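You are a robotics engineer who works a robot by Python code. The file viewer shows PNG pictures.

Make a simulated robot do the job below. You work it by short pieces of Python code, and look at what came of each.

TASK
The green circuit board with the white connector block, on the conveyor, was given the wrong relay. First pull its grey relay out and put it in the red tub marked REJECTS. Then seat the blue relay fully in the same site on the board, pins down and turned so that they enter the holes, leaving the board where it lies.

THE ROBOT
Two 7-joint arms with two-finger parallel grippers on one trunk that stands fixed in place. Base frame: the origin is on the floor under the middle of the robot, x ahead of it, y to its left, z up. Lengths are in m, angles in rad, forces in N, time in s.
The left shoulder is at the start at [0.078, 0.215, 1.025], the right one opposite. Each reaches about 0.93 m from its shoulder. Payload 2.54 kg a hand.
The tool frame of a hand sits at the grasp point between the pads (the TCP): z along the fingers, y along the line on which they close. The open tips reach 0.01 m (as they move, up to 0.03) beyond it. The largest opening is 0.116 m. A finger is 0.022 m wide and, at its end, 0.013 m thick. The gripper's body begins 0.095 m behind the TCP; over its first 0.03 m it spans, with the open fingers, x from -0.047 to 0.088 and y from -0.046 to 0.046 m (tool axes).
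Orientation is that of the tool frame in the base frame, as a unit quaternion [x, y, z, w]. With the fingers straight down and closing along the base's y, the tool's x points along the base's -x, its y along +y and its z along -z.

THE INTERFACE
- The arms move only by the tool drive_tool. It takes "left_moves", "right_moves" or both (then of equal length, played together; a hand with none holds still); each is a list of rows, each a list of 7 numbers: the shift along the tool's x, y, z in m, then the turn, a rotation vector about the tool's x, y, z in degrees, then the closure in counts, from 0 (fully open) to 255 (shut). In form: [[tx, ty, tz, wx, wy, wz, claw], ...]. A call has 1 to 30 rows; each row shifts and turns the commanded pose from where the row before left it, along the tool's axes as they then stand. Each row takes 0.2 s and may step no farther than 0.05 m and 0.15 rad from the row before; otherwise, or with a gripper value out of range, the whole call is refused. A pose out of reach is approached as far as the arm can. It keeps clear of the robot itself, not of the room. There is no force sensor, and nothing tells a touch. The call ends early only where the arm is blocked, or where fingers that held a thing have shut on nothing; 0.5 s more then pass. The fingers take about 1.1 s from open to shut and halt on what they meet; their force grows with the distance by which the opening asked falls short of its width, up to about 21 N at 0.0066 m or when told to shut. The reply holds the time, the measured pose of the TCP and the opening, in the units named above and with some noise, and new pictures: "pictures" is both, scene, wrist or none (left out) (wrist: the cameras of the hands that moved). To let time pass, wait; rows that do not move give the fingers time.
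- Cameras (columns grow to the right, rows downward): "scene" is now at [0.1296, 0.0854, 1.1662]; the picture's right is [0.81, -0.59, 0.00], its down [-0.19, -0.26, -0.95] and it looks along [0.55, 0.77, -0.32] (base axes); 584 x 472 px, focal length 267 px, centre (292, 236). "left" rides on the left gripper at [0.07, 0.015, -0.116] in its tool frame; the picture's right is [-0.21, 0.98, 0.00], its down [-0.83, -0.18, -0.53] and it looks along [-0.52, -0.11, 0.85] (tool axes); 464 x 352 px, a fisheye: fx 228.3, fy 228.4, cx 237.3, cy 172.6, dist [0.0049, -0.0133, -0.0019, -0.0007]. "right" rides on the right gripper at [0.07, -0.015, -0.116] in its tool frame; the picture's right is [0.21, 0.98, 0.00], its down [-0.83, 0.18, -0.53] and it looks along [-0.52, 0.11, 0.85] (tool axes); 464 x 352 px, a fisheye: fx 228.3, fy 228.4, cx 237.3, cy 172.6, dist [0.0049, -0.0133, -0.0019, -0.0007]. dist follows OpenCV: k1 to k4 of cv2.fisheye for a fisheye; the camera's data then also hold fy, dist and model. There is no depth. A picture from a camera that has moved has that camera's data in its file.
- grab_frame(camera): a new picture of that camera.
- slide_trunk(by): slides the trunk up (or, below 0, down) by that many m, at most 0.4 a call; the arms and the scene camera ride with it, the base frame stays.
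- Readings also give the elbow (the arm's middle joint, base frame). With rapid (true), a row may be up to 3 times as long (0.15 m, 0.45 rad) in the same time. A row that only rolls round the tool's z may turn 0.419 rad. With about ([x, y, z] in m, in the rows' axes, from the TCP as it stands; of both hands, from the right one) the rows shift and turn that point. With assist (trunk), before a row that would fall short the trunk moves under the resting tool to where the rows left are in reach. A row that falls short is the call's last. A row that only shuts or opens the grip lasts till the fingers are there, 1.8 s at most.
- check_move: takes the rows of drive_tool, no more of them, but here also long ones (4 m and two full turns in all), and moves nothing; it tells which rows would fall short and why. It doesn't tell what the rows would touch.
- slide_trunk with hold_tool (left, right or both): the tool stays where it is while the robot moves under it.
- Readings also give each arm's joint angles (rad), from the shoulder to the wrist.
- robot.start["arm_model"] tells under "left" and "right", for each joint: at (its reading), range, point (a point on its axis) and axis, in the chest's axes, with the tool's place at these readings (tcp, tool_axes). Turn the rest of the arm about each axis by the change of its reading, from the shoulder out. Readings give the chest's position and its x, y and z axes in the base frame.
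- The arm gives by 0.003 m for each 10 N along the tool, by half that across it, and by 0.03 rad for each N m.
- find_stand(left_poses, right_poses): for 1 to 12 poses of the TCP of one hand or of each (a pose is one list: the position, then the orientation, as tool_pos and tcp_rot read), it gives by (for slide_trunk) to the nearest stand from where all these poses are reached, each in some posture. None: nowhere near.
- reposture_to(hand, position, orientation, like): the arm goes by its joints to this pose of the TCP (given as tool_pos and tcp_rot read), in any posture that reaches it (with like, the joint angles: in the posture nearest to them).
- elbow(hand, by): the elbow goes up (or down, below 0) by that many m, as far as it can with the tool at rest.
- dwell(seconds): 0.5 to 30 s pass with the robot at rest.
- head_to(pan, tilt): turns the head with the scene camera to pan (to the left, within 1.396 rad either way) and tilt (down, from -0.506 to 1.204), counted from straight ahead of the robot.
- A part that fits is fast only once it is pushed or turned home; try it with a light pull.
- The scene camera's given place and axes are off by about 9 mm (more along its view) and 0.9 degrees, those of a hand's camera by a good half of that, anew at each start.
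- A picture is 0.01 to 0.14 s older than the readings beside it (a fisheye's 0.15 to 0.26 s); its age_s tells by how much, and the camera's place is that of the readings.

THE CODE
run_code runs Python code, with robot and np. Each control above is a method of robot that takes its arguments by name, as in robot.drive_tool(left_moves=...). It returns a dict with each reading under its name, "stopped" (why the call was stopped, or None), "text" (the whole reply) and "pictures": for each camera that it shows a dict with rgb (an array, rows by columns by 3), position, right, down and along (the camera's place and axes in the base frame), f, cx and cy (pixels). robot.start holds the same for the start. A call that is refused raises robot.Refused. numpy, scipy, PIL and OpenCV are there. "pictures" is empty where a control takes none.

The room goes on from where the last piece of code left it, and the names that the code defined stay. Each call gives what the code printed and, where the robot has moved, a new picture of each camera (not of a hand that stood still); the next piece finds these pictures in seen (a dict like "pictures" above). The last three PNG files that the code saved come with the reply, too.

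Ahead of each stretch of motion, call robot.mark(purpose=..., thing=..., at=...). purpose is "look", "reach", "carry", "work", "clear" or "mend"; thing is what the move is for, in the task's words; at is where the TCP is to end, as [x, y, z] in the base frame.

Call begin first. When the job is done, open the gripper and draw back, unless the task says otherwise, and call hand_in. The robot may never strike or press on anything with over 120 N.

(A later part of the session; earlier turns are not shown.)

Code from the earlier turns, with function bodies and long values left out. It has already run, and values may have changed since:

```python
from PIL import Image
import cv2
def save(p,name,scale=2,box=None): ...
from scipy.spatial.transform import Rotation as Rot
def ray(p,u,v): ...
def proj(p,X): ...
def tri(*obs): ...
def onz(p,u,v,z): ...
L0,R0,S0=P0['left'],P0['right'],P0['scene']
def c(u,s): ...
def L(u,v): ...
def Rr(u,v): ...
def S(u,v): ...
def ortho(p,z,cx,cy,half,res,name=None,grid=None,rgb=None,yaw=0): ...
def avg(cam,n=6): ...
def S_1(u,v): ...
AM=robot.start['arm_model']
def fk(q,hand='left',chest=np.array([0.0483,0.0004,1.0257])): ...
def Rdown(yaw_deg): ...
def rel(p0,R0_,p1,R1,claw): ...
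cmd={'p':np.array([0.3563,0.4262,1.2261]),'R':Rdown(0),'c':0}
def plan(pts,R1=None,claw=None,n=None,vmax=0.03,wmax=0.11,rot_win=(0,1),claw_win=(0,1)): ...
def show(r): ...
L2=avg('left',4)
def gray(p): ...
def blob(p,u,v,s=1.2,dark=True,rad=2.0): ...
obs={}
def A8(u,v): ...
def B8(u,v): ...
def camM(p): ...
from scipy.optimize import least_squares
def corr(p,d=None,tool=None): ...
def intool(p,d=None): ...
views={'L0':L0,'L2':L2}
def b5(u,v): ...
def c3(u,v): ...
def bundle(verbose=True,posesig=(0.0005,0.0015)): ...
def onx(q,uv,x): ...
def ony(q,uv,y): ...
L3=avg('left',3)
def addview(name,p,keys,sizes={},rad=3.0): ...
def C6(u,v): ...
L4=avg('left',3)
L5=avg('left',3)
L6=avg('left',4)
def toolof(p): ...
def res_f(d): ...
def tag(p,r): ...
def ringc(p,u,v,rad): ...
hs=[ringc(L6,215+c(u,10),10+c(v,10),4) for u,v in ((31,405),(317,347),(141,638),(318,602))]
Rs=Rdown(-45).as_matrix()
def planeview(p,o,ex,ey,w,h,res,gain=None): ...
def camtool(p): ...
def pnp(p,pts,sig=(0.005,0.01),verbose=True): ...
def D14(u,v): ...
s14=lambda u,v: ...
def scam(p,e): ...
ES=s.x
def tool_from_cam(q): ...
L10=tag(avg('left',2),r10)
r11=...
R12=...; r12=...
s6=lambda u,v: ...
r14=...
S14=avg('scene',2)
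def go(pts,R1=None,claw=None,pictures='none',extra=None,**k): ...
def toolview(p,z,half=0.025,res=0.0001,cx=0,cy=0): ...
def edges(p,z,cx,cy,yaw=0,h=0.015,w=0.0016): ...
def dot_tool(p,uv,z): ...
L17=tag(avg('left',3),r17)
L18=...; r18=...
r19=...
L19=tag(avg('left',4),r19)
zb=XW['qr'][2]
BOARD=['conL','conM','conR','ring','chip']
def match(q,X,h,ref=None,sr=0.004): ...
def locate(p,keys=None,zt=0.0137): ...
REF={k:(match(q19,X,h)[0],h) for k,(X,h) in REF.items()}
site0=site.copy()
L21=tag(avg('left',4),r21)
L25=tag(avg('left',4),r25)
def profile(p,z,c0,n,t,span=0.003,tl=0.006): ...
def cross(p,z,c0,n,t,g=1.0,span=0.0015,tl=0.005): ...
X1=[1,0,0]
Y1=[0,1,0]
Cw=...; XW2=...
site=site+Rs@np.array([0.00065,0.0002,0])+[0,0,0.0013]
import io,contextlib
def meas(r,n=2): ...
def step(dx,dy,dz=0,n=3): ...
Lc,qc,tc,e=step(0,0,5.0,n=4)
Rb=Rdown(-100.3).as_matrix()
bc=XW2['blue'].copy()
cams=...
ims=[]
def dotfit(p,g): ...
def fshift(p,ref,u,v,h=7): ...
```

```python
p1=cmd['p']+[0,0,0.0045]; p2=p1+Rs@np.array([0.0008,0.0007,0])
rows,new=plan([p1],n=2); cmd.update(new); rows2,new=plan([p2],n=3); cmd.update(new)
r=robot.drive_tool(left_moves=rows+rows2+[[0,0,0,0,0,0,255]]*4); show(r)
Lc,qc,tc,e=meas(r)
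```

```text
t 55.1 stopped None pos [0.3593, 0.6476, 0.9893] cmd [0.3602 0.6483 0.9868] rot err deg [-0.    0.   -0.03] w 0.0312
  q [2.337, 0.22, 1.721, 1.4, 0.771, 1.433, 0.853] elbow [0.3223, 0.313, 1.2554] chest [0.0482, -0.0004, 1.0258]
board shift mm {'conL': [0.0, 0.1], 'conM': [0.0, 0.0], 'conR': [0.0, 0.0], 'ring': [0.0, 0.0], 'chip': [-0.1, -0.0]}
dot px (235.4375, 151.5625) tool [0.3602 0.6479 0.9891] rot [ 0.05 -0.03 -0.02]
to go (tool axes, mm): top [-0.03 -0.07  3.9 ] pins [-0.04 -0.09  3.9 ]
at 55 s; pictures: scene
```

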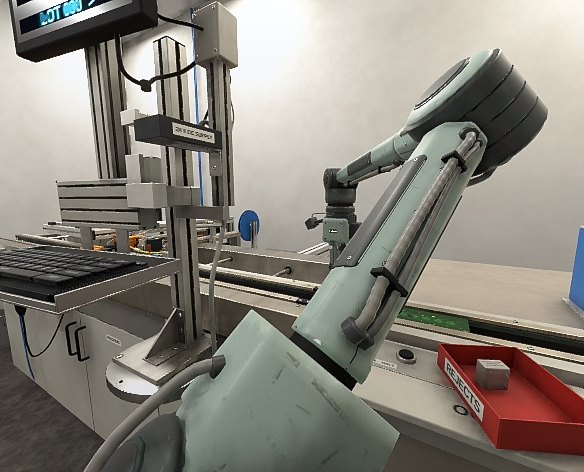

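```python
Lc,qc,tc,e=step(0.3,0.5,-0.7,n=3)
```

```text
t 56.6 stopped None pos [0.3608, 0.6469, 0.99] cmd [0.3603 0.6489 0.9875] rot err deg [-0.    0.   -0.03] w 0.0312
  q [2.335, 0.222, 1.721, 1.395, 0.771, 1.435, 0.857] elbow [0.3228, 0.3116, 1.2548] chest [0.0484, -0.0003, 1.0256]
board shift mm {'conL': [0.0, 0.0], 'conM': [0.0, 0.0], 'conR': [-0.1, -0.0], 'ring': [0.1, 0.0], 'chip': [-0.1, 0.1]}
dot px (235.3125, 151.5625) tool [0.3611 0.6484 0.9891] rot [ 0.04 -0.05 -0.03]
to go (tool axes, mm): top [ 0.17 -1.03  3.88] pins [ 0.17 -1.06  3.88]
at 57 s; pictures: scene
```

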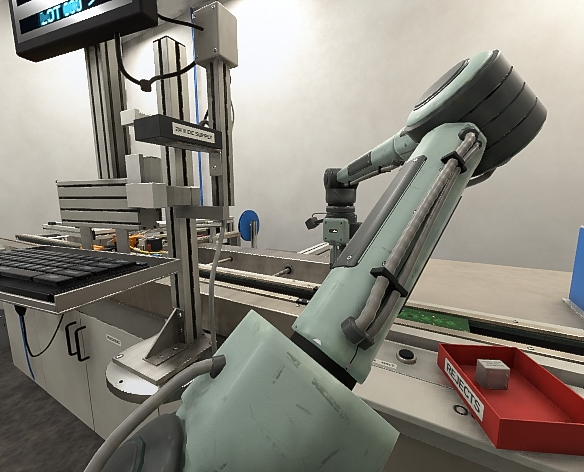

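```python
Lc,qc,tc,e=step(1.6,-0.3,0,n=5)
```

```text
t 58.5 stopped None pos [0.3602, 0.6489, 0.9907] cmd [0.359  0.6498 0.9875] rot err deg [-0.19 -0.17 -0.03] w 0.0312
  q [2.337, 0.227, 1.721, 1.391, 0.771, 1.436, 0.853] elbow [0.3213, 0.3125, 1.2562] chest [0.0484, -0.0006, 1.0256]
board shift mm {'conL': [0.0, 0.1], 'conM': [0.0, 0.0], 'conR': [0.0, 0.0], 'ring': [-0.1, -0.0], 'chip': [-0.1, -0.0]}
dot px (235.3125, 151.5625) tool [0.3607 0.6493 0.9892] rot [-0.16 -0.17 -0.1 ]
to go (tool axes, mm): top [-0.63 -1.33  3.94] pins [-0.55 -1.34  3.94]
at 59 s; pictures: scene
```

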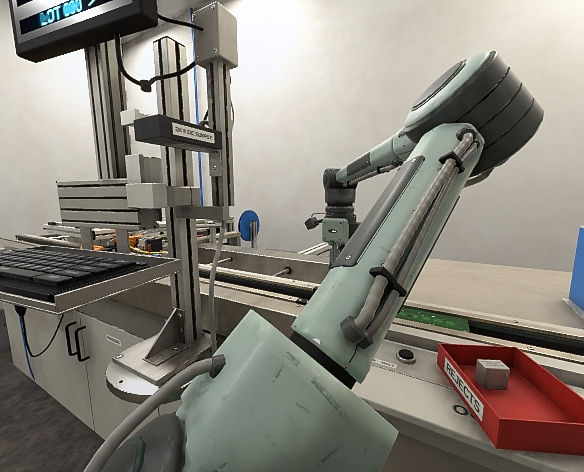

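```python
Lc,qc,tc,e=step(-0.2,-1.9,0,n=5)
```

```text
t 60.4 stopped None pos [0.3567, 0.648, 0.9903] cmd [0.3578 0.6483 0.9875] rot err deg [-0.04 -0.11 -0.03] w 0.0312
  q [2.339, 0.225, 1.716, 1.401, 0.77, 1.431, 0.846] elbow [0.3214, 0.3105, 1.2559] chest [0.0484, -0.0004, 1.0256]
board shift mm {'conL': [0.1, 0.0], 'conM': [0.1, 0.0], 'conR': [0.1, 0.0], 'ring': [0.0, 0.1], 'chip': [0.1, 0.0]}
dot px (235.4375, 151.5625) tool [0.3576 0.6494 0.9892] rot [ 0.   -0.12 -0.03]
to go (tool axes, mm): top [-2.91  0.66  3.95] pins [-2.88  0.63  3.95]
at 60 s; pictures: scene, left
```

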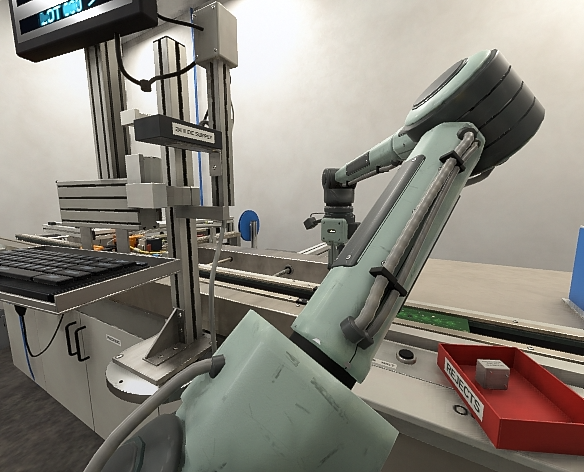

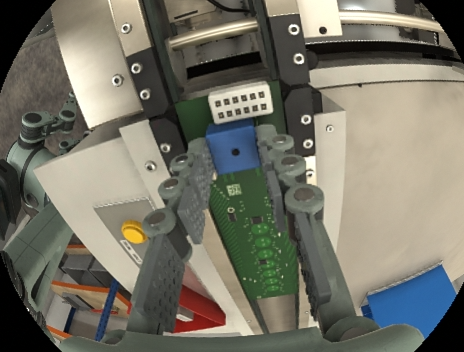

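```python
c0=dict(cmd)
for tgt,yaw in (([0.39,0.40,1.16],-115),([0.40,0.42,1.16],-115),([0.42,0.40,1.16],-115),([0.38,0.44,1.16],-115)):
    cmd.update(c0)
    rows,new=plan([[0.360,0.647,1.015]],n=3); cmd.update(new)
    rows2,new=plan([[0.36,0.63,1.10],tgt],Rdown(yaw),vmax=0.025,rot_win=(0.1,1))
    print(tgt,len(rows+rows2),robot.check_move(left_moves=rows+rows2)['text'],proj(scam(S14,ES),np.array(tgt)-[0,0,0.035]))
cmd.update(c0)
```

```text
[0.39, 0.4, 1.16] 22 every row is in reach [[441.14394662 244.70505961]]
[0.4, 0.42, 1.16] 22 every row is in reach [[435.60648448 242.07612761]]
[0.42, 0.4, 1.16] 22 every row is in reach [[458.41944165 243.79168433]]
[0.38, 0.44, 1.16] 22 every row is in reach [[414.33349555 240.47637801]]
at 60 s; pictures: scene
```

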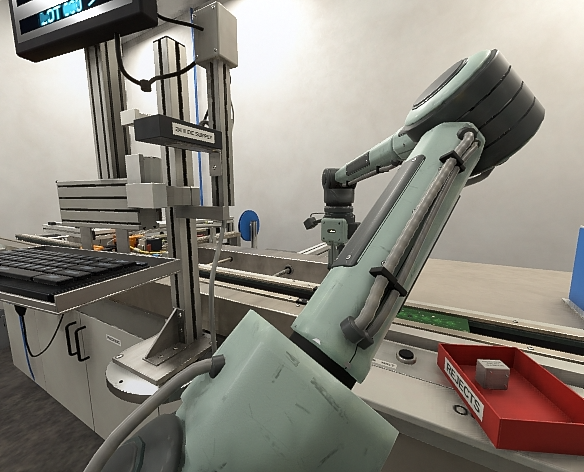

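```python
rng_=np.array(AM['left']['range'])
def ik_path(q,ps,Rs_):
    q=np.array(q,float)
    for p,R in zip(ps,Rs_):
        for _ in range(6):
            t,Rt,_p=fk(q); e=np.r_[p-t,Rot.from_matrix(R.as_matrix()@Rt.T).as_rotvec()]
            J=np.zeros((6,7))
            for i in range(7):
                d=np.zeros(7);d[i]=1e-4; t2,R2_,_p=fk(q+d); J[:,i]=np.r_[t2-t,Rot.from_matrix(R2_@Rt.T).as_rotvec()]/1e-4
            q=np.clip(q+J.T@np.linalg.solve(J@J.T+1e-5*np.eye(6),e),rng_[:,0],rng_[:,1])
    return q
def margin(q,X):
    _,_,P=fk(q); o=S14['position']; d=(X-o)/np.linalg.norm(X-o); out=[]
    for a,b in ((P[1],P[3]),):
        pts=a+np.linspace(0,1,50)[:,None]*(b-a); w=pts-o; dist=np.linalg.norm(w-np.outer(w@d,d),axis=1); i=dist.argmin()
        out.append(dist[i]*np.sign(np.cross(d,w[i])[2]))
    return round(out[0],3),P[3].round(3)
print('check',ik_path(r18['left_joint angles'],np.linspace([0.268,0.505,1.012],[0.36,0.647,1.005],8),[Rdown(a) for a in np.linspace(-93,-45,8)]).round(3),r19['left_joint angles'])
print('check',ik_path(r11['left_joint angles'],np.linspace([0.46,0.5415,1.027],[0.445,0.35,1.005],8),[Rdown(a) for a in np.linspace(-142.7,-110,8)]).round(3),r12['left_joint angles'])
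for tgt in ([0.39,0.40,1.16],[0.44,0.36,1.15],[0.46,0.33,1.15],[0.33,0.45,1.19],[0.30,0.47,1.19],[0.28,0.45,1.2],[0.30,0.50,1.2],[0.35,0.44,1.21]):
    q=ik_path(r['left_joint angles'],np.linspace(cmd['p'],tgt,8),[Rdown(a) for a in np.linspace(-45,-100,8)])
    X=np.array(tgt)-[0,0,0.036]; print(tgt,q.round(2),margin(q,X),proj(scam(S14,ES),X).round(),round((X-S14['position'])@S14['along'],3))
```

```text
check [2.359 0.216 1.71  1.378 0.75  1.46  0.868] [2.347, 0.215, 1.703, 1.374, 0.763, 1.47, 0.866]
check [ 2.64  -0.401  2.241  1.857  0.674  1.336  0.255] [2.838, -0.244, 2.517, 1.855, 0.4, 1.199, 0.501]
[0.39, 0.4, 1.16] [ 2.67 -0.37  1.89  1.57  0.57  1.74  0.28] (np.float64(0.003), array([0.234, 0.107, 1.32 ])) [[441. 245.]] 0.371
[0.44, 0.36, 1.15] [ 2.62 -0.4   1.96  1.51  0.65  1.76  0.41] (np.float64(0.001), array([0.248, 0.096, 1.308])) [[497. 257.]] 0.348
[0.46, 0.33, 1.15] [ 2.62 -0.4   2.02  1.48  0.67  1.77  0.49] (np.float64(0.007), array([0.249, 0.095, 1.307])) [[534. 261.]] 0.325
[0.33, 0.45, 1.19] [ 2.75 -0.27  1.79  1.52  0.45  1.77  0.16] (np.float64(0.003), array([0.214, 0.141, 1.34 ])) [[383. 221.]] 0.399
[0.3, 0.47, 1.19] [ 2.78 -0.24  1.75  1.54  0.41  1.75  0.09] (np.float64(0.005), array([0.205, 0.152, 1.346])) [[357. 221.]] 0.41
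[0.28, 0.45, 1.2] [ 2.81 -0.29  1.73  1.58  0.38  1.78  0.07] (np.float64(0.003), array([0.192, 0.133, 1.347])) [[352. 215.]] 0.384
[0.3, 0.5, 1.2] [ 2.77 -0.15  1.74  1.44  0.4   1.77  0.08] (np.float64(0.006), array([0.208, 0.183, 1.35 ])) [[348. 213.]] 0.437
[0.35, 0.44, 1.21] [ 2.73 -0.26  1.81  1.43  0.48  1.84  0.21] (np.float64(0.005), array([0.219, 0.144, 1.339])) [[399. 208.]] 0.391
at 60 s; pictures: none, as the robot has not moved
```

```python
def ik_q1(q,p,R,q1):
    f=lambda x:np.r_[fk(x)[0]-p,0.3*Rot.from_matrix(fk(x)[1]@R.as_matrix().T).as_rotvec(),x[0]-q1]
    return least_squares(f,q).x
for tgt in ([0.39,0.40,1.15],[0.42,0.39,1.15],[0.44,0.37,1.15],[0.43,0.41,1.16]):
    for q1 in (2.85,2.93):
        q=ik_q1(r12['left_joint angles'],np.array(tgt),Rdown(-115),q1); X=np.array(tgt)-[0,0,0.036]
        print(tgt,q.round(2),margin(q,X),proj(scam(S14,ES),X).round(),round((X-S14['position'])@S14['along'],3))
print(margin(np.array(r12['left_joint angles']),np.array([0.445,0.35,1.11])),margin(np.array(r14['left_joint angles']),np.array([0.385,0.387,1.11])))
```

```text
[0.39, 0.4, 1.15] [ 2.85 -0.3   2.14  1.6   0.4   1.63  0.19] (np.float64(0.028), array([0.186, 0.13 , 1.348])) [[440. 253.]] 0.373
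[0.39, 0.4, 1.15] [ 2.93 -0.24  2.26  1.6   0.31  1.59  0.28] (np.float64(0.043), array([0.163, 0.147, 1.359])) [[440. 253.]] 0.373
[0.42, 0.39, 1.15] [ 2.85 -0.25  2.24  1.53  0.39  1.62  0.29] (np.float64(0.037), array([0.189, 0.142, 1.35 ])) [[464. 253.]] 0.371
[0.42, 0.39, 1.15] [ 2.93 -0.18  2.38  1.53  0.28  1.58  0.4 ] (np.float64(0.054), array([0.165, 0.165, 1.362])) [[464. 253.]] 0.371
[0.44, 0.37, 1.15] [ 2.85 -0.25  2.32  1.5   0.38  1.62  0.37] (np.float64(0.041), array([0.19 , 0.142, 1.35 ])) [[489. 255.]] 0.358
[0.44, 0.37, 1.15] [ 2.93 -0.17  2.46  1.5   0.26  1.58  0.48] (np.float64(0.059), array([0.166, 0.169, 1.362])) [[489. 255.]] 0.358
[0.43, 0.41, 1.16] [ 2.85 -0.17  2.28  1.44  0.33  1.63  0.33] (np.float64(0.045), array([0.191, 0.171, 1.355])) [[458. 243.]] 0.392
[0.43, 0.41, 1.16] [ 2.93 -0.09  2.42  1.44  0.21  1.6   0.44] (np.float64(0.063), array([0.166, 0.196, 1.364])) [[458. 243.]] 0.392
(np.float64(0.043), array([0.196, 0.142, 1.348])) (np.float64(0.048), array([0.154, 0.149, 1.361]))
at 60 s; pictures: none, as the robot has not moved
```

```python
tgt=[0.44,0.38,1.15]
robot.mark(purpose="look",thing="the blue relay's pins, which did not enter the holes",at=tgt)
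c0=dict(cmd)
rows,new=plan([[0.359,0.647,0.992],[0.361,0.646,1.02]],n=4); cmd.update(new)
rows2,new=plan([[0.365,0.63,1.09],tgt],Rdown(-115),vmax=0.025,rot_win=(0.1,1)); cmd.update(new)
t=robot.check_move(left_moves=rows+rows2)['text']; print(len(rows+rows2),t)
if 'every row' in t:
    r30=robot.drive_tool(left_moves=rows+rows2); show(r30); print('out of reach' in r30['text'])
    S30=avg('scene',4); u,v=proj(scam(S30,ES),np.array(tgt)-[0,0,0.03])[0]; save(S30,'s.png',16,(int(u)-32,int(v)-25,int(u)+32,int(v)+25))
else: cmd.update(c0)
```

```text
23 every row is in reach
t 65.3 stopped None pos [0.4407, 0.382, 1.1524] cmd [0.44 0.38 1.15] rot err deg [-0.19 -0.12  0.25] w 0.0312
  q [2.655, -0.344, 2.007, 1.473, 0.595, 1.726, 0.169] elbow [0.2448, 0.1154, 1.3179] chest [0.0484, -0.0001, 1.0256]
False
at 65 s; pictures: scene, left, s.png
```

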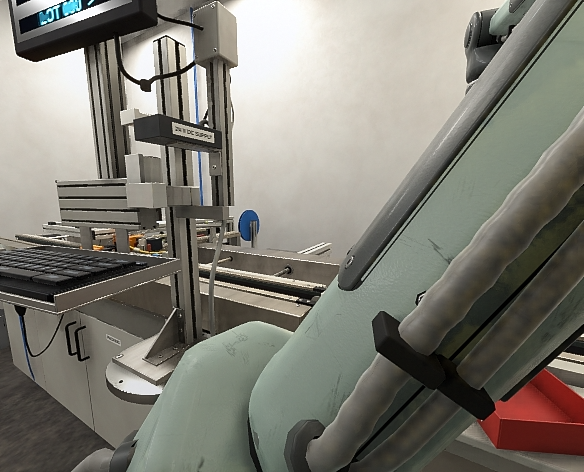

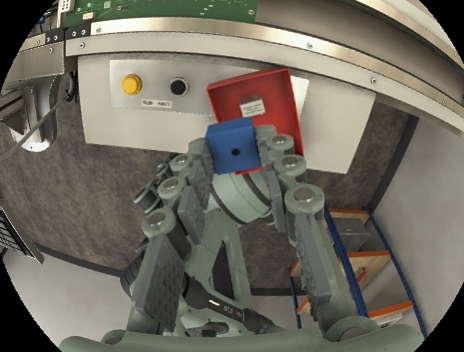

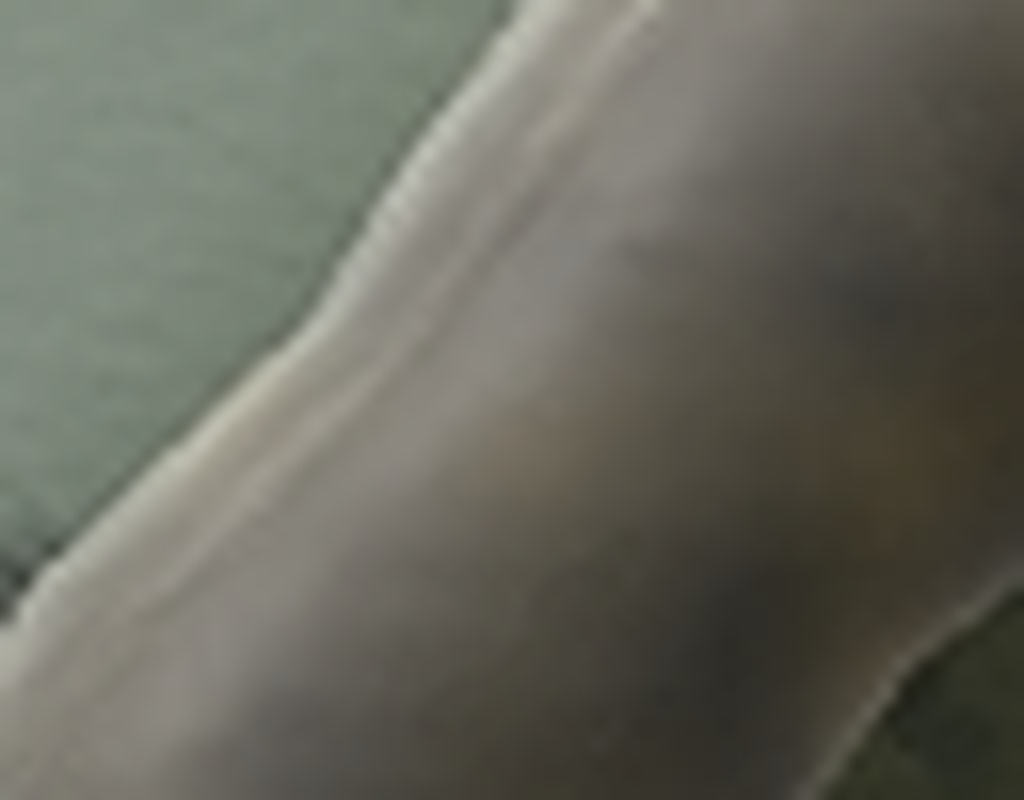

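```python
r31=robot.elbow(hand='left',by=0.04); show(r31); print(r31['text'][-300:])
S31=avg('scene',6); u,v=proj(scam(S31,ES),np.array(tgt)-[0,0,0.03])[0]; save(S31,'s.png',16,(int(u)-32,int(v)-25,int(u)+32,int(v)+25))
```

```text
t 65.9 stopped None pos [0.4402, 0.3822, 1.1527] cmd [0.44 0.38 1.15] rot err deg [-0.19 -0.12  0.25] w 0.0312
  q [2.683, -0.332, 2.049, 1.473, 0.565, 1.71, 0.195] elbow [0.2342, 0.1186, 1.324] chest [0.0482, 0.0, 1.0253]
ht_joint angles: [2.276, 0.253, -1.379, 1.438, -0.89, 1.965, -1.747]
right_elbow: [0.3355, -0.2834, 1.2514]
trunk travel left (down, up): [-0.262, 0.027]
chest position: [0.0482, 0.0, 1.0253]
chest axes: [[1.0, 0.0, 0.0004], [0.0, 1.0, -0.0002], [-0.0004, 0.0002, 1.0]]
head pan, tilt: [1.299, 0.152]
at 66 s; pictures: scene, s.png
```

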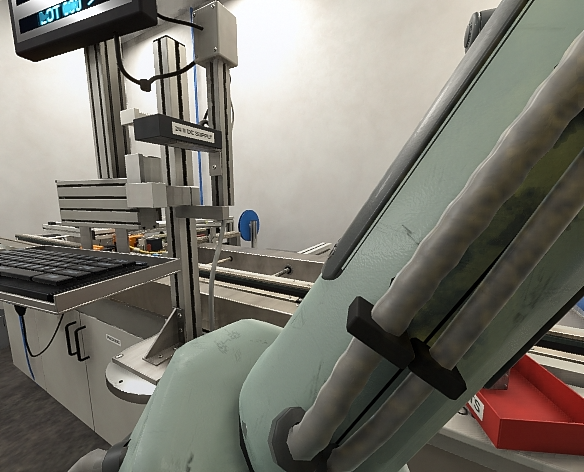

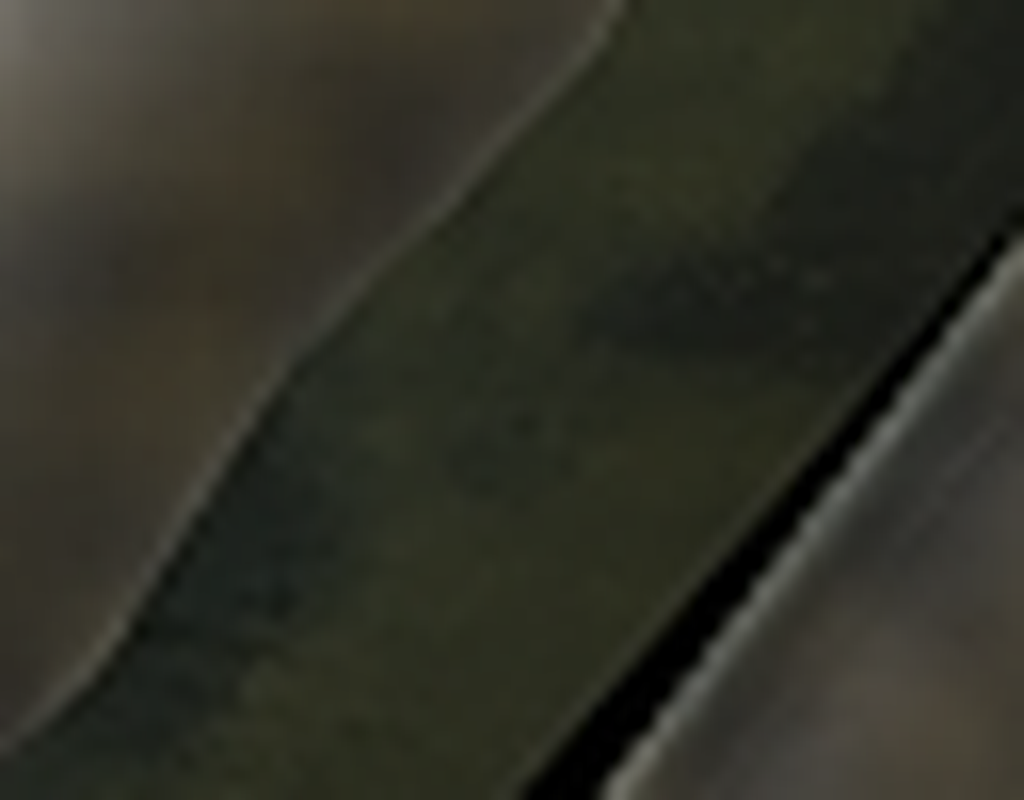

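```python
print(r31['text'][:600])
ql=ik_q1(r31['left_joint angles'],np.array(tgt),Rdown(-115),2.92); print(ql.round(3),margin(ql,np.array(tgt)-[0,0,0.036]))
try:
    r32=robot.reposture_to(hand='left',position=tgt,orientation=list(map(float,Rdown(-115).as_quat())),like=list(map(float,ql))); show(r32)
    S32=avg('scene',6); u,v=proj(scam(S32,ES),np.array(tgt)-[0,0,0.03])[0]; save(S32,'s.png',16,(int(u)-32,int(v)-25,int(u)+32,int(v)+25)); print(u,v)
except robot.Refused as ex: print(ex)
```

```text
time: 65.9
left_tool_pos: [0.4402, 0.3822, 1.1527]
left_tcp_rot: [0.842, 0.539, 0.0, 0.002]
left_grip_width: 0.0312
left_joint angles: [2.683, -0.332, 2.049, 1.473, 0.565, 1.71, 0.195]
left_elbow: [0.2342, 0.1186, 1.324]
left hand out of reach, approached as far as the arm can: row 1
right_tool_pos: [0.4064, 0.0186, 1.1577]
right_tcp_rot: [0.0, 1.0, 0.001, 0.001]
right_grip_width: 0.1162
right_joint angles: [2.276, 0.253, -1.379, 1.438, -0.89, 1.965, -1.747]
right_elbow: [0.3355, -0.2834, 1.2514]
trunk travel left (down, up): [-0.262, 0.027]
chest position: [0.0482, 0.0, 1.0253]
chest axes: [[
[ 2.92  -0.155  2.445  1.484  0.259  1.583  0.468] (np.float64(0.059), array([0.17 , 0.174, 1.362]))
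t 67.0 stopped None pos [0.4406, 0.3798, 1.1505] cmd [0.44 0.38 1.15] rot err deg [ 0.16 -0.04 -0.07] w 0.0312
  q [2.885, -0.19, 2.384, 1.48, 0.312, 1.597, 0.419] elbow [0.1806, 0.1629, 1.356] chest [0.0485, -0.0001, 1.026]
482.8126943778909 249.39830577116408
at 67 s; pictures: scene, s.png
```

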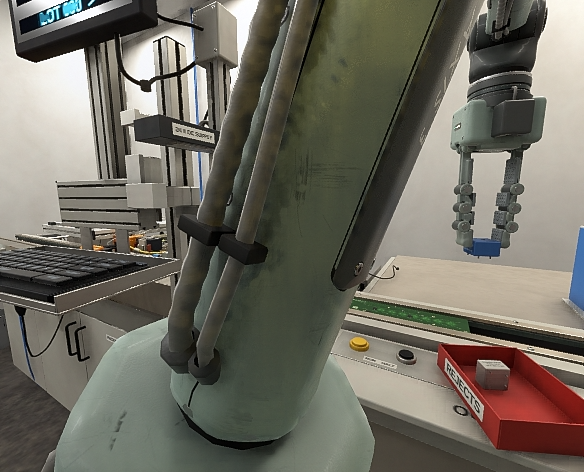

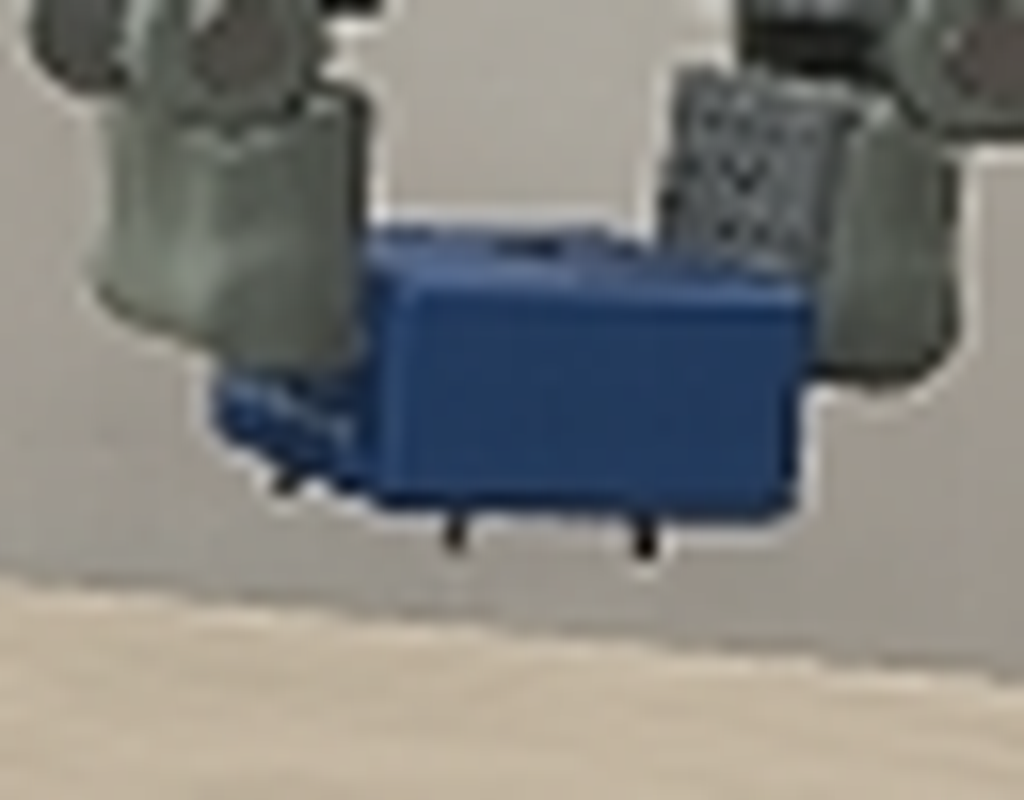

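```python
L32=tag(avg('left',2),r32); t32,Rt32=toolof(L32); CS=scam(S32,ES); u0,v0=int(u)-32,int(v)-25
s16=lambda a,b:(u0+c(a,16),v0+c(b,16))
def model(e):
    R=Rt32@Rot.from_rotvec(e[3:6]).as_matrix(); o=t32+Rt32@np.array([0,0,0.0137])+e[:3]
    return lambda P: proj(CS,o+np.atleast_2d(P)/1000@R.T)
def draw(e,name):
    im=cv2.resize(np.clip(np.asarray(S32['rgb'])[v0-10:v0+45,u0:u0+64]*1.4,0,255).astype(np.uint8),None,fx=18,fy=18,interpolation=cv2.INTER_NEAREST); m=model(e)
    px=lambda P:((m(P)-[u0,v0-10]+0.5)*18).astype(np.int32)
    h=15.1
    for z in (0,19.2): cv2.polylines(im,[px([[h,h,z],[h,-h,z],[-h,-h,z],[-h,h,z]])],True,(255,255,0),1)
    for x,y in ((h,-h),(-h,-h),(-h,h)): cv2.polylines(im,[px([[x,y,0],[x,y,19.2]])],False,(255,255,0),1)
    for x,y in ((10,11.1),(10,-11.1),(-10,7.1),(-10,-7.1)): cv2.polylines(im,[px([[x,y,19.2],[x,y,23.4]])],False,(255,0,0),2)
    cv2.circle(im,tuple(map(int,px([0,0,0])[0])),3,(255,0,0),-1)
    for y in (-15.6,15.6): cv2.polylines(im,[px([[-10,y,11.3],[10,y,11.3]])],False,(0,255,0),1)
    Image.fromarray(im).save(name)
P=np.array([[0,0,-0.2],[-10,-7.1,23.4],[-10,7.1,23.4],[10,-11.1,23.4]]); U=np.array([s16(527,247),s16(453,552),s16(645,560),s16(285,497)])
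s=least_squares(lambda e:np.r_[((model(np.r_[e,0,0,0])(P)-U)/0.3).ravel(),e/0.003],np.zeros(3)); print(s.x,(model(np.r_[s.x,0,0,0])(P)-U).round(2))
draw(np.r_[s.x,0,0,0],'s.png')
```

```text
[-0.00367205  0.00013844 -0.00305247] [[-0.56  0.35]
 [ 0.31 -0.16]
 [ 0.1  -0.22]
 [ 0.21 -0.01]]
at 67 s; pictures: s.png
```

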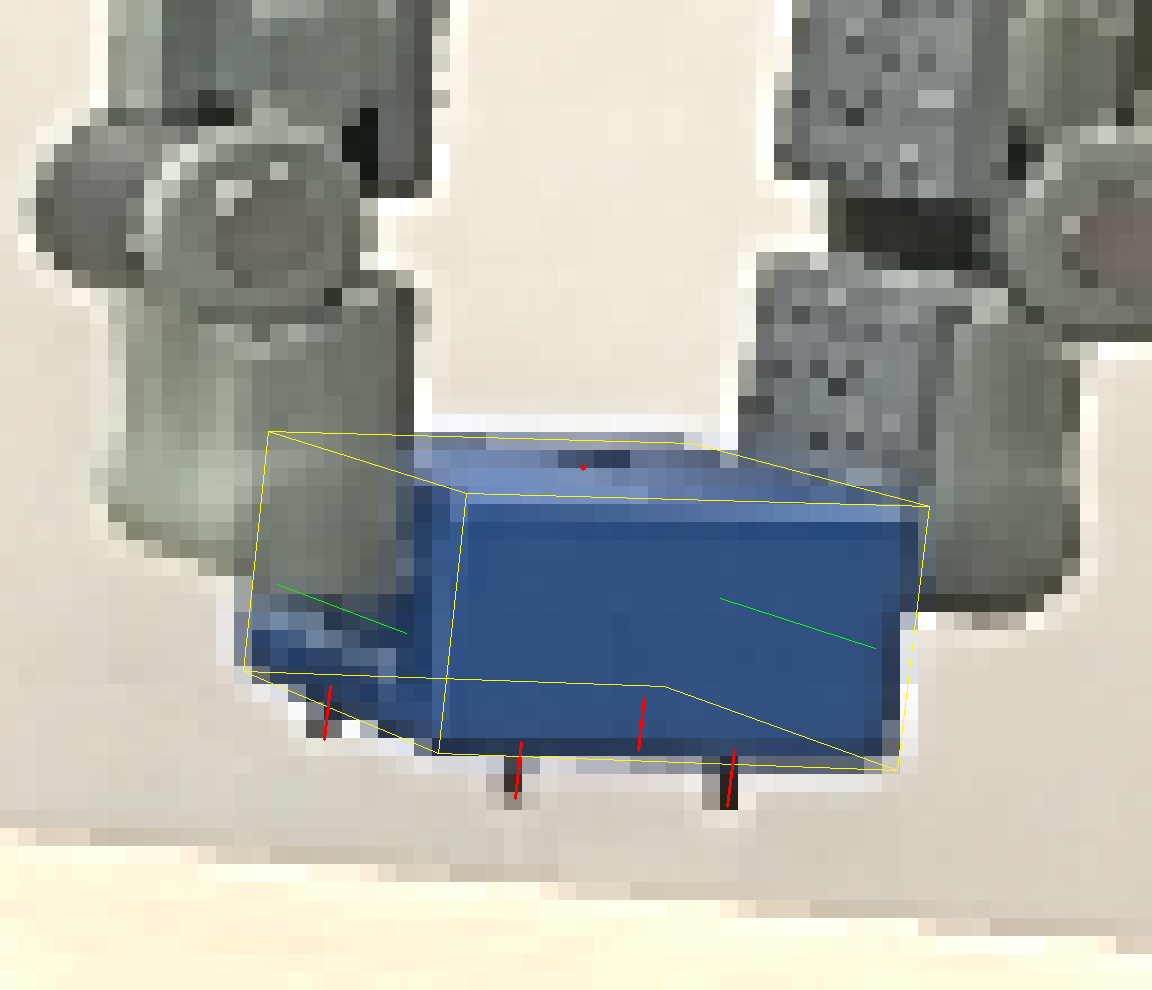

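```python
def loc_cam(p,keys):
    q=corr(p)
    for it in range(3):
        pts=[]
        for k in keys:
            Y,sc=match(q,*REF[k])
            if sc>0.7: pts.append((REF[k][0],proj(q,Y)[0]))
        q,t,Rt=pnp(p,pts,sig=(0.003,0.002),verbose=False)
    return q
SCR=[k for k in REF if k not in BOARD]
def dotc(p,u,v,R):
    img=(np.asarray(p['rgb'],float)[...,2]/255); yy,xx=np.mgrid[:img.shape[0],:img.shape[1]]
    for _ in range(4):
        d=np.hypot(xx-u,yy-v); m=(d>1.7*R)&(d<2.5*R); A=np.c_[np.ones(m.sum()),xx[m]-u,yy[m]-v]; k=np.linalg.lstsq(A,img[m],rcond=None)[0]
        bg=k[0]+k[1]*(xx-u)+k[2]*(yy-v); w=np.clip((bg-img)/bg-0.1,0,1)*(d<=1.7*R); u,v=(w*xx).sum()/w.sum(),(w*yy).sum()/w.sum()
    return u,v
qs={}
for nm,p in (('L0',L0),('L2',L2),('L3',L3),('L4',L4),('L5',L5),('L6',L6),('L19',L19)):
    qs[nm]=q=loc_cam(p,SCR); print(nm,{k:((match(q,*REF[k])[0]-REF[k][0])@Rs*1000).round(2)[:2].tolist() for k in BOARD})
H6=np.array([onz(qs['L6'],*h,zb) for h in hs]); print('holes L6',((H6-site0)@Rs*1000).round(2)[:,:2].tolist(),((H6.mean(0)-site0)@Rs*1000).round(2))
h19=[ringc(L19,*C6(*uv),4) for uv in ((475,286),(643,252))]
for i in range(2):
    X,er=tri((qs['L6'],*hs[i]),(qs['L19'],*h19[i])); print('hole tri',X,((X-site0)@Rs*1000).round(2),er)
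ds={nm:dotc(views[nm],*obs['grey'][nm],R) for nm,R in (('L0',1.4),('L2',2.9),('L3',3.6),('L4',3.9))}
X,er=tri(*[(qs[n],*ds[n]) for n in ('L0','L2','L3')]); print('grey dot',X,((X-site0)@Rs*1000).round(2),er)
for z in (0.971,0.972):
    print(z,{n:((onz(qs[n],*ds[n],z)-site0)@Rs*1000).round(2)[:2].tolist() for n in ds})
print('present aim',((site-site0)@Rs*1000).round(2))
print('blue dot centroid',(onz(intool(L32),*dotc(L32,235,151.6,3.9),0.0132)*1000).round(2),(dot_tool(L32,(235,151.5),0.0137)[0]*1000).round(2))
```

```text
L0 {'conL': [-0.2, -1.1], 'conM': [-0.1, -1.0], 'conR': [-0.1, -1.4], 'ring': [-0.1, -0.7], 'chip': [-0.5, -0.7]}
L2 {'conL': [0.5, -0.6], 'conM': [0.5, -0.6], 'conR': [0.5, -0.7], 'ring': [0.6, -0.5], 'chip': [0.2, -0.2]}
L3 {'conL': [0.4, -0.5], 'conM': [0.4, -0.5], 'conR': [0.4, -0.6], 'ring': [0.4, -0.3], 'chip': [0.5, -0.2]}
L4 {'conL': [0.4, -1.2], 'conM': [0.4, -1.3], 'conR': [0.4, -1.3], 'ring': [0.1, -0.9], 'chip': [0.3, -0.7]}
L5 {'conL': [0.0, 0.1], 'conM': [0.0, 0.1], 'conR': [0.0, 0.0], 'ring': [0.1, -0.1], 'chip': [-0.1, -0.0]}
L6 {'conL': [-0.1, -0.0], 'conM': [-0.1, -0.0], 'conR': [-0.1, -0.0], 'ring': [-4.0, -2.3], 'chip': [2.2, 2.9]}
L19 {'conL': [0.0, 0.1], 'conM': [0.0, 0.0], 'conR': [0.0, 0.0], 'ring': [0.1, 0.0], 'chip': [0.1, 0.0]}
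holes L6 [[10.83, -10.64], [10.66, 11.44], [-9.01, -6.71], [-9.1, 7.37]] [ 0.85  0.36 18.98]
hole tri [0.3453 0.6475 0.9524] [ 10.88 -10.66  18.33] [0.0, 0.0]
hole tri [0.3611 0.663  0.9522] [10.67 11.47 18.53] [0.0001, 0.0001]
grey dot [0.3604 0.6487 0.9724] [ 1.05  0.86 -1.67] [0.0001, 0.0001, 0.0]
0.971 {'L0': [1.43, 1.67], 'L2': [0.59, 0.68], 'L3': [0.46, 0.77], 'L4': [0.18, -0.3]}
0.972 {'L0': [1.17, 1.14], 'L2': [0.98, 0.74], 'L3': [0.93, 0.86], 'L4': [0.68, -0.18]}
present aim [ 0.53  0.73 -1.3 ]
blue dot centroid [-0.15  0.51 13.2 ] [-0.06  0.39 13.2 ]
at 67 s; pictures: none, as the robot has not moved
```

```python
site=site0+Rs@np.array([0.00058,0.00138,0])+[0,0,0.0012]
def locate(p,keys=None,zt=0.0132):
    q=corr(p)
    for it in range(2):
        pts=[];used=[]
        for k,(X,h) in REF.items():
            Y,sc=match(q,X,h)
            if sc>0.8: pts.append((X,proj(q,Y)[0])); used.append(k)
        q,t,Rt=pnp(p,pts,sig=(0.003,0.002),verbose=it==1)
    sh={k:match(q,*REF[k])[0]-REF[k][0] for k in BOARD}
    print(used); print('board shift mm',{k:(v@Rs*1000).round(2)[:2].tolist() for k,v in sh.items()})
    bs=0.7*np.mean([sh[k] for k in ('conL','conM','conR')],0)+0.3*sh['ring']
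    b=dotc(p,*blob(p,235,151.5,2.7,rad=5),3.9); d=onz(intool(p),*b,zt); W=t+Rt@d
    e=site+bs+[0,0,-0.024]-(W+Rt@[0,0,0.024])
    print('dot px',np.round(b,2),'tool',t.round(4),'rot',np.degrees((Rot.from_matrix(Rt)*Rdown(-45).inv()).as_rotvec()).round(2))
    print('to go (tool axes, mm)',(e@Rs*1000).round(2))
    return q,t,Rt,e
robot.mark(purpose="carry",thing="the blue relay to its site on the green circuit board",at=[0.3605,0.6483,0.99])
r33=go([[0.365,0.63,1.09],[0.3605,0.647,1.05],[0.3603,0.6475,1.006]],Rdown(-45.25),vmax=0.028,rot_win=(0,0.8),extra=[255]*3)
Lc,qc,tc,e=meas(r33,3)
```

```text
t 71.8 stopped None pos [0.3589, 0.6489, 1.0046] cmd [0.3603 0.6475 1.006 ] rot err deg [ 0.09  0.21 -0.03] w 0.0312
  q [2.473, 0.241, 1.827, 1.372, 0.593, 1.386, 0.962] elbow [0.2874, 0.3174, 1.2844] chest [0.0485, -0.0001, 1.0256]
board shift mm {'conL': [0.1, 0.0], 'conM': [0.1, 0.0], 'conR': [0.1, 0.0], 'ring': [0.1, -0.1], 'chip': [-0.1, -0.0]}
dot px [235.23 151.79] tool [0.3602 0.6488 1.0047] rot [ 0.17  0.17 -0.19]
to go (tool axes, mm) [-0.55  0.11 19.54]
at 72 s; pictures: scene, left
```

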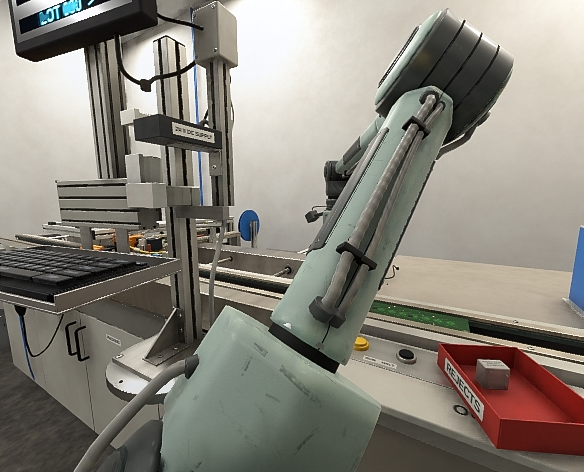

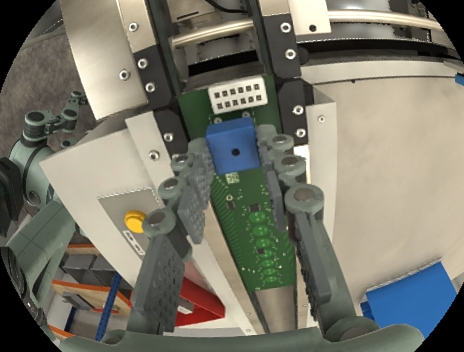

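```python
Lc,qc,tc,e=step(-0.4,0.1,14.8,n=6)
```

```text
t 73.9 stopped None pos [0.3598, 0.6479, 0.9908] cmd [0.3607 0.6473 0.9912] rot err deg [0.19 0.17 0.22] w 0.0312
  q [2.459, 0.243, 1.836, 1.4, 0.606, 1.354, 0.949] elbow [0.2926, 0.3161, 1.2813] chest [0.0485, -0.0001, 1.0256]
board shift mm {'conL': [0.1, 0.0], 'conM': [0.1, 0.0], 'conR': [0.1, 0.0], 'ring': [0.0, 0.0], 'chip': [0.2, -0.0]}
dot px [235.21 151.75] tool [0.3598 0.6482 0.9907] rot [ 0.2   0.16 -0.17]
to go (tool axes, mm) [-0.5   0.8   5.61]
at 74 s; pictures: scene, left
```

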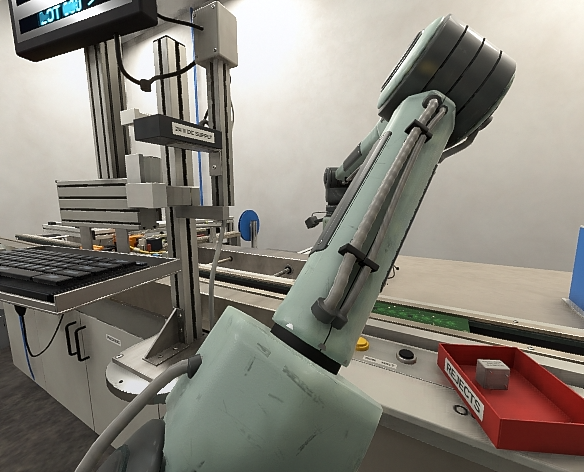

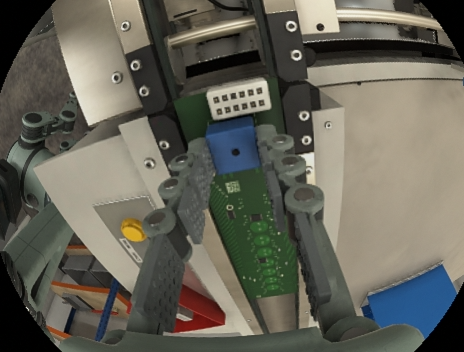

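```python
robot.mark(purpose="work",thing="seat the blue relay in its site on the board",at=[0.3607,0.6483,0.985])
Lc,qc,tc,e=step(-0.3,0.5,0.8,n=2)
```

```text
t 75.2 stopped None pos [0.3598, 0.648, 0.9903] cmd [0.3612 0.6474 0.9904] rot err deg [0.19 0.17 0.22] w 0.0312
  q [2.459, 0.243, 1.836, 1.4, 0.607, 1.354, 0.949] elbow [0.2936, 0.3184, 1.2808] chest [0.0485, -0.0001, 1.0256]
board shift mm {'conL': [0.1, 0.0], 'conM': [0.1, 0.0], 'conR': [0.1, 0.0], 'ring': [0.1, 0.0], 'chip': [-0.1, -0.0]}
dot px [235.21 151.75] tool [0.3598 0.6483 0.9903] rot [ 0.22  0.18 -0.18]
to go (tool axes, mm) [-0.52  0.72  5.16]
at 75 s; pictures: scene
```

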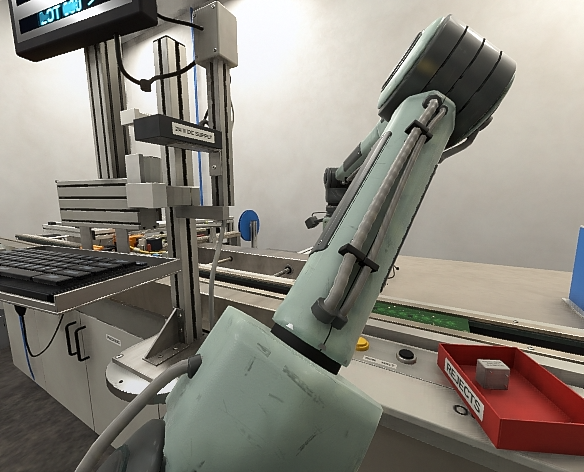

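```python
Lc,qc,tc,e=step(-0.1,0.15,2.9,n=4)
```

```text
t 76.9 stopped None pos [0.3614, 0.6485, 0.9891] cmd [0.3614 0.6475 0.9875] rot err deg [0.15 0.06 0.07] w 0.0312
  q [2.454, 0.246, 1.84, 1.396, 0.611, 1.353, 0.949] elbow [0.2945, 0.3188, 1.281] chest [0.0483, -0.0004, 1.0256]
board shift mm {'conL': [0.1, 0.0], 'conM': [0.1, 0.0], 'conR': [0.1, 0.0], 'ring': [-0.0, -0.1], 'chip': [0.1, 0.0]}
dot px [235.23 151.75] tool [0.3611 0.6489 0.9893] rot [ 0.21  0.05 -0.18]
to go (tool axes, mm) [-0.04 -0.74  4.13]
at 77 s; pictures: scene
```

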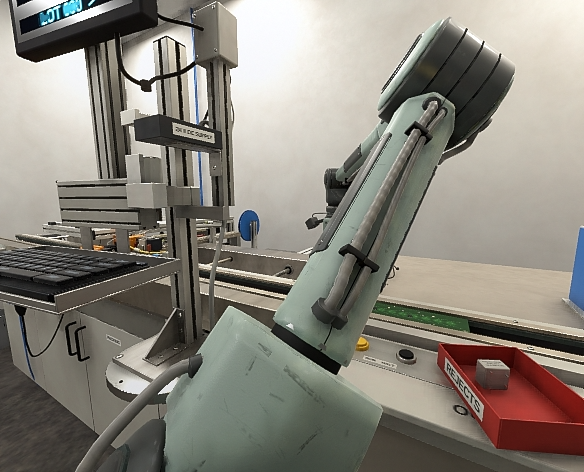

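```python
for i in range(3):
    Lc,qc,tc,e=step(0,-0.5,0,n=1)
    g_=e@Rs*1000
    if g_[2]<3.6 or g_[1]>-0.3 or abs(g_[0])>0.4: break
```

```text
t 78.0 stopped None pos [0.3615, 0.6485, 0.9891] cmd [0.361  0.6471 0.9875] rot err deg [0.15 0.06 0.07] w 0.0312
  q [2.454, 0.246, 1.84, 1.396, 0.611, 1.353, 0.949] elbow [0.2945, 0.3188, 1.281] chest [0.0483, -0.0004, 1.0256]
board shift mm {'conL': [0.1, 0.0], 'conM': [0.1, 0.0], 'conR': [0.1, 0.0], 'ring': [-0.0, -0.1], 'chip': [0.1, 0.0]}
dot px [235.22 151.75] tool [0.3611 0.6489 0.9892] rot [ 0.21  0.07 -0.18]
to go (tool axes, mm) [-0.04 -0.74  4.12]
t 79.1 stopped None pos [0.3613, 0.648, 0.9891] cmd [0.3607 0.6468 0.9875] rot err deg [0.3  0.12 0.07] w 0.0312
  q [2.456, 0.243, 1.838, 1.401, 0.611, 1.349, 0.949] elbow [0.2963, 0.3192, 1.2815] chest [0.0483, -0.0004, 1.0256]
board shift mm {'conL': [0.1, 0.0], 'conM': [0.1, 0.0], 'conR': [0.1, 0.0], 'ring': [0.1, 0.0], 'chip': [0.1, 0.0]}
dot px [235.21 151.75] tool [0.361  0.6484 0.9892] rot [ 0.37  0.04 -0.21]
to go (tool axes, mm) [ 0.24 -0.31  4.11]
t 80.2 stopped None pos [0.3595, 0.6474, 0.9883] cmd [0.3603 0.6464 0.9875] rot err deg [0.26 0.02 0.07] w 0.0312
  q [2.457, 0.241, 1.838, 1.405, 0.611, 1.349, 0.946] elbow [0.2939, 0.3159, 1.2817] chest [0.0484, -0.0003, 1.0256]
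board shift mm {'conL': [0.1, 0.0], 'conM': [0.1, 0.0], 'conR': [0.1, 0.0], 'ring': [0.1, -0.1], 'chip': [0.0, 0.0]}
dot px [235.21 151.75] tool [0.3603 0.6478 0.9892] rot [ 0.29 -0.03 -0.18]
to go (tool axes, mm) [0.16 0.55 4.12]
at 80 s; pictures: scene
```

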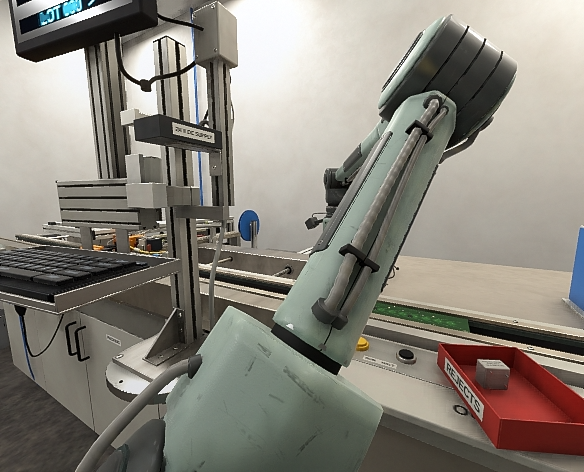

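```python
track=[]
def seek(goal,nmax=4,tol=0.3,smax=0.5):
    global Lc,qc,tc,e
    for i in range(nmax):
        g_=e@Rs*1000; d=np.array(goal)+g_[:2]
        if g_[2]<3.7 or np.linalg.norm(d)<tol: break
        d=d/np.linalg.norm(d)*min(smax,np.linalg.norm(d))
        with contextlib.redirect_stdout(io.StringIO()): Lc,qc,tc,e=step(d[0],d[1],0,n=1)
        g2=e@Rs*1000; track.append(g2); print('cmd',cmd['p'].round(4),'at',(-g2[:2]).round(2),'to seat',g2[2].round(2))
seek([0.45,0.05])
```

```text
cmd [0.3603 0.6469 0.9875] at [-0.18 -0.6 ] to seat 4.07
cmd [0.3603 0.6474 0.9875] at [ 0.06 -0.21] to seat 4.09
cmd [0.3602 0.6479 0.9875] at [0.38 0.09] to seat 1.84
at 84 s; pictures: scene
```

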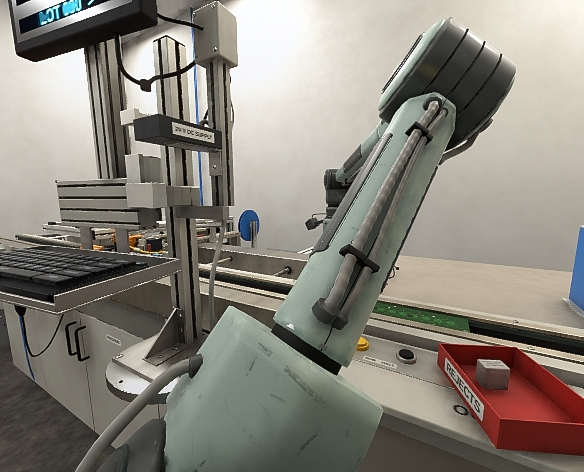

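```python
robot.mark(purpose="work",thing="press the blue relay home in its site",at=[0.3605,0.6486,0.985])
Lc,qc,tc,e=step(0,0,8.0,n=7)
Lseat=Lc
save(Lc,'l.png',6,(140,70,330,230))
```

```text
t 85.8 stopped None pos [0.3604, 0.6476, 0.9864] cmd [0.3602 0.6479 0.9795] rot err deg [ 0.26  0.02 -0.03] w 0.0312
  q [2.449, 0.248, 1.841, 1.401, 0.616, 1.344, 0.944] elbow [0.2962, 0.3182, 1.2792] chest [0.0473, -0.0011, 1.0254]
board shift mm {'conL': [0.1, 0.1], 'conM': [0.0, 0.1], 'conR': [0.0, 0.1], 'ring': [0.0, 0.0], 'chip': [0.1, 0.0]}
dot px [235.21 151.75] tool [0.3606 0.6488 0.9856] rot [ 0.27  0.03 -0.28]
to go (tool axes, mm) [-0.37 -0.2   0.46]
at 86 s; pictures: scene, l.png
```

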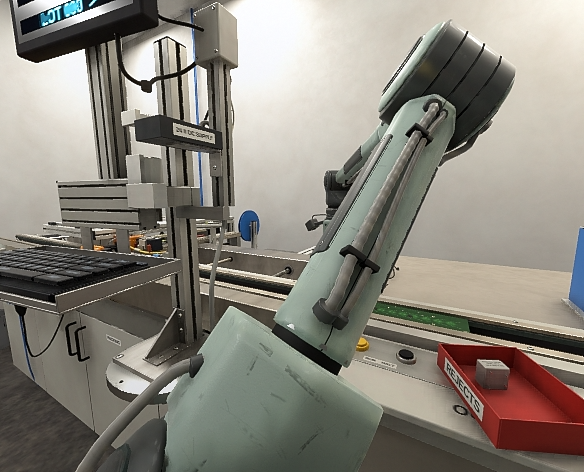

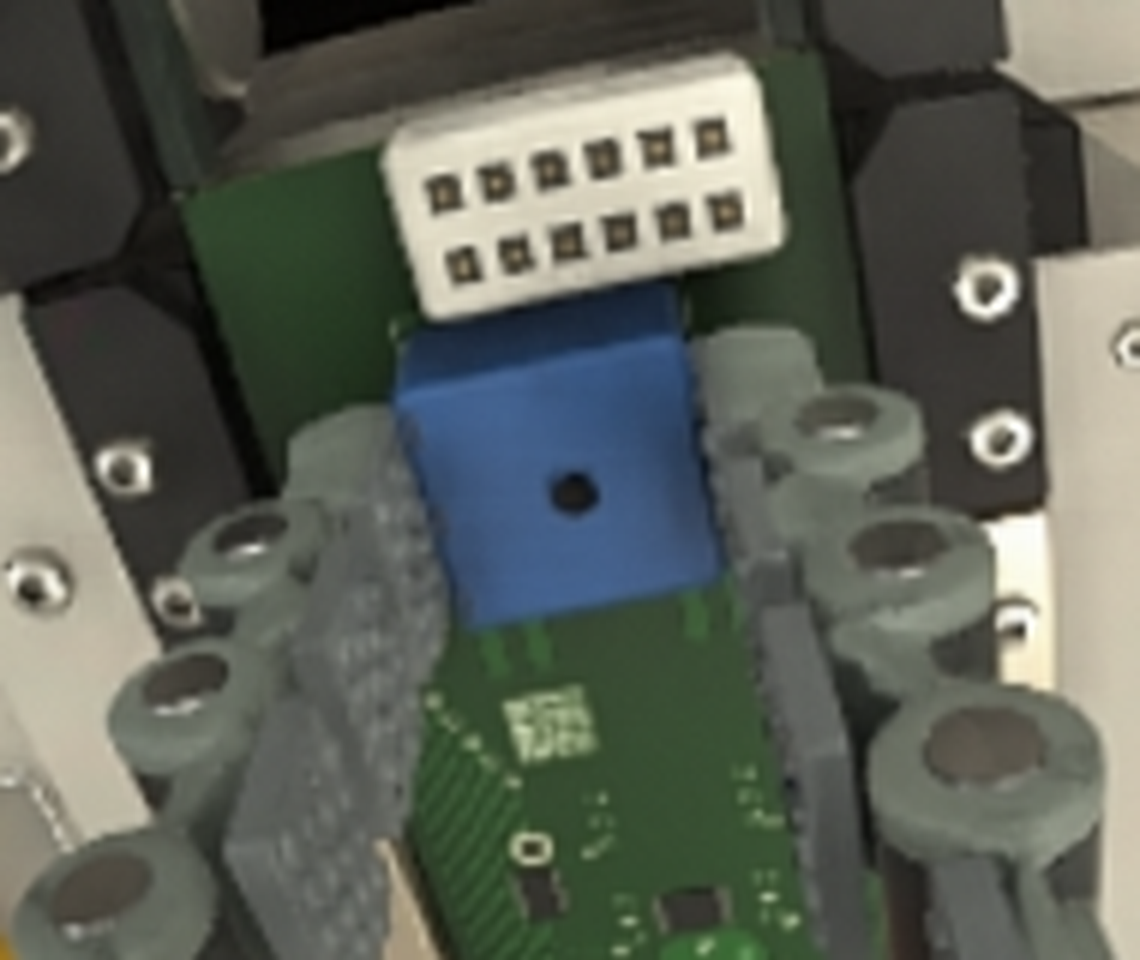

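```python
Lc,qc,tc,e=step(0,0,4.0,n=3)
Lseat2=Lc;qseat2=qc
```

```text
t 87.3 stopped None pos [0.3603, 0.6476, 0.9863] cmd [0.3602 0.6479 0.9755] rot err deg [ 0.38 -0.28 -0.03] w 0.0312
  q [2.45, 0.248, 1.84, 1.405, 0.62, 1.34, 0.941] elbow [0.2974, 0.3192, 1.2796] chest [0.0471, -0.0016, 1.0255]
board shift mm {'conL': [0.1, 0.1], 'conM': [0.1, 0.1], 'conR': [0.1, 0.1], 'ring': [0.0, 0.0], 'chip': [0.0, 0.1]}
dot px [235.26 151.87] tool [0.3604 0.6487 0.9855] rot [ 0.43 -0.28 -0.31]
to go (tool axes, mm) [-0.25 -0.29  0.33]
at 87 s; pictures: scene
```

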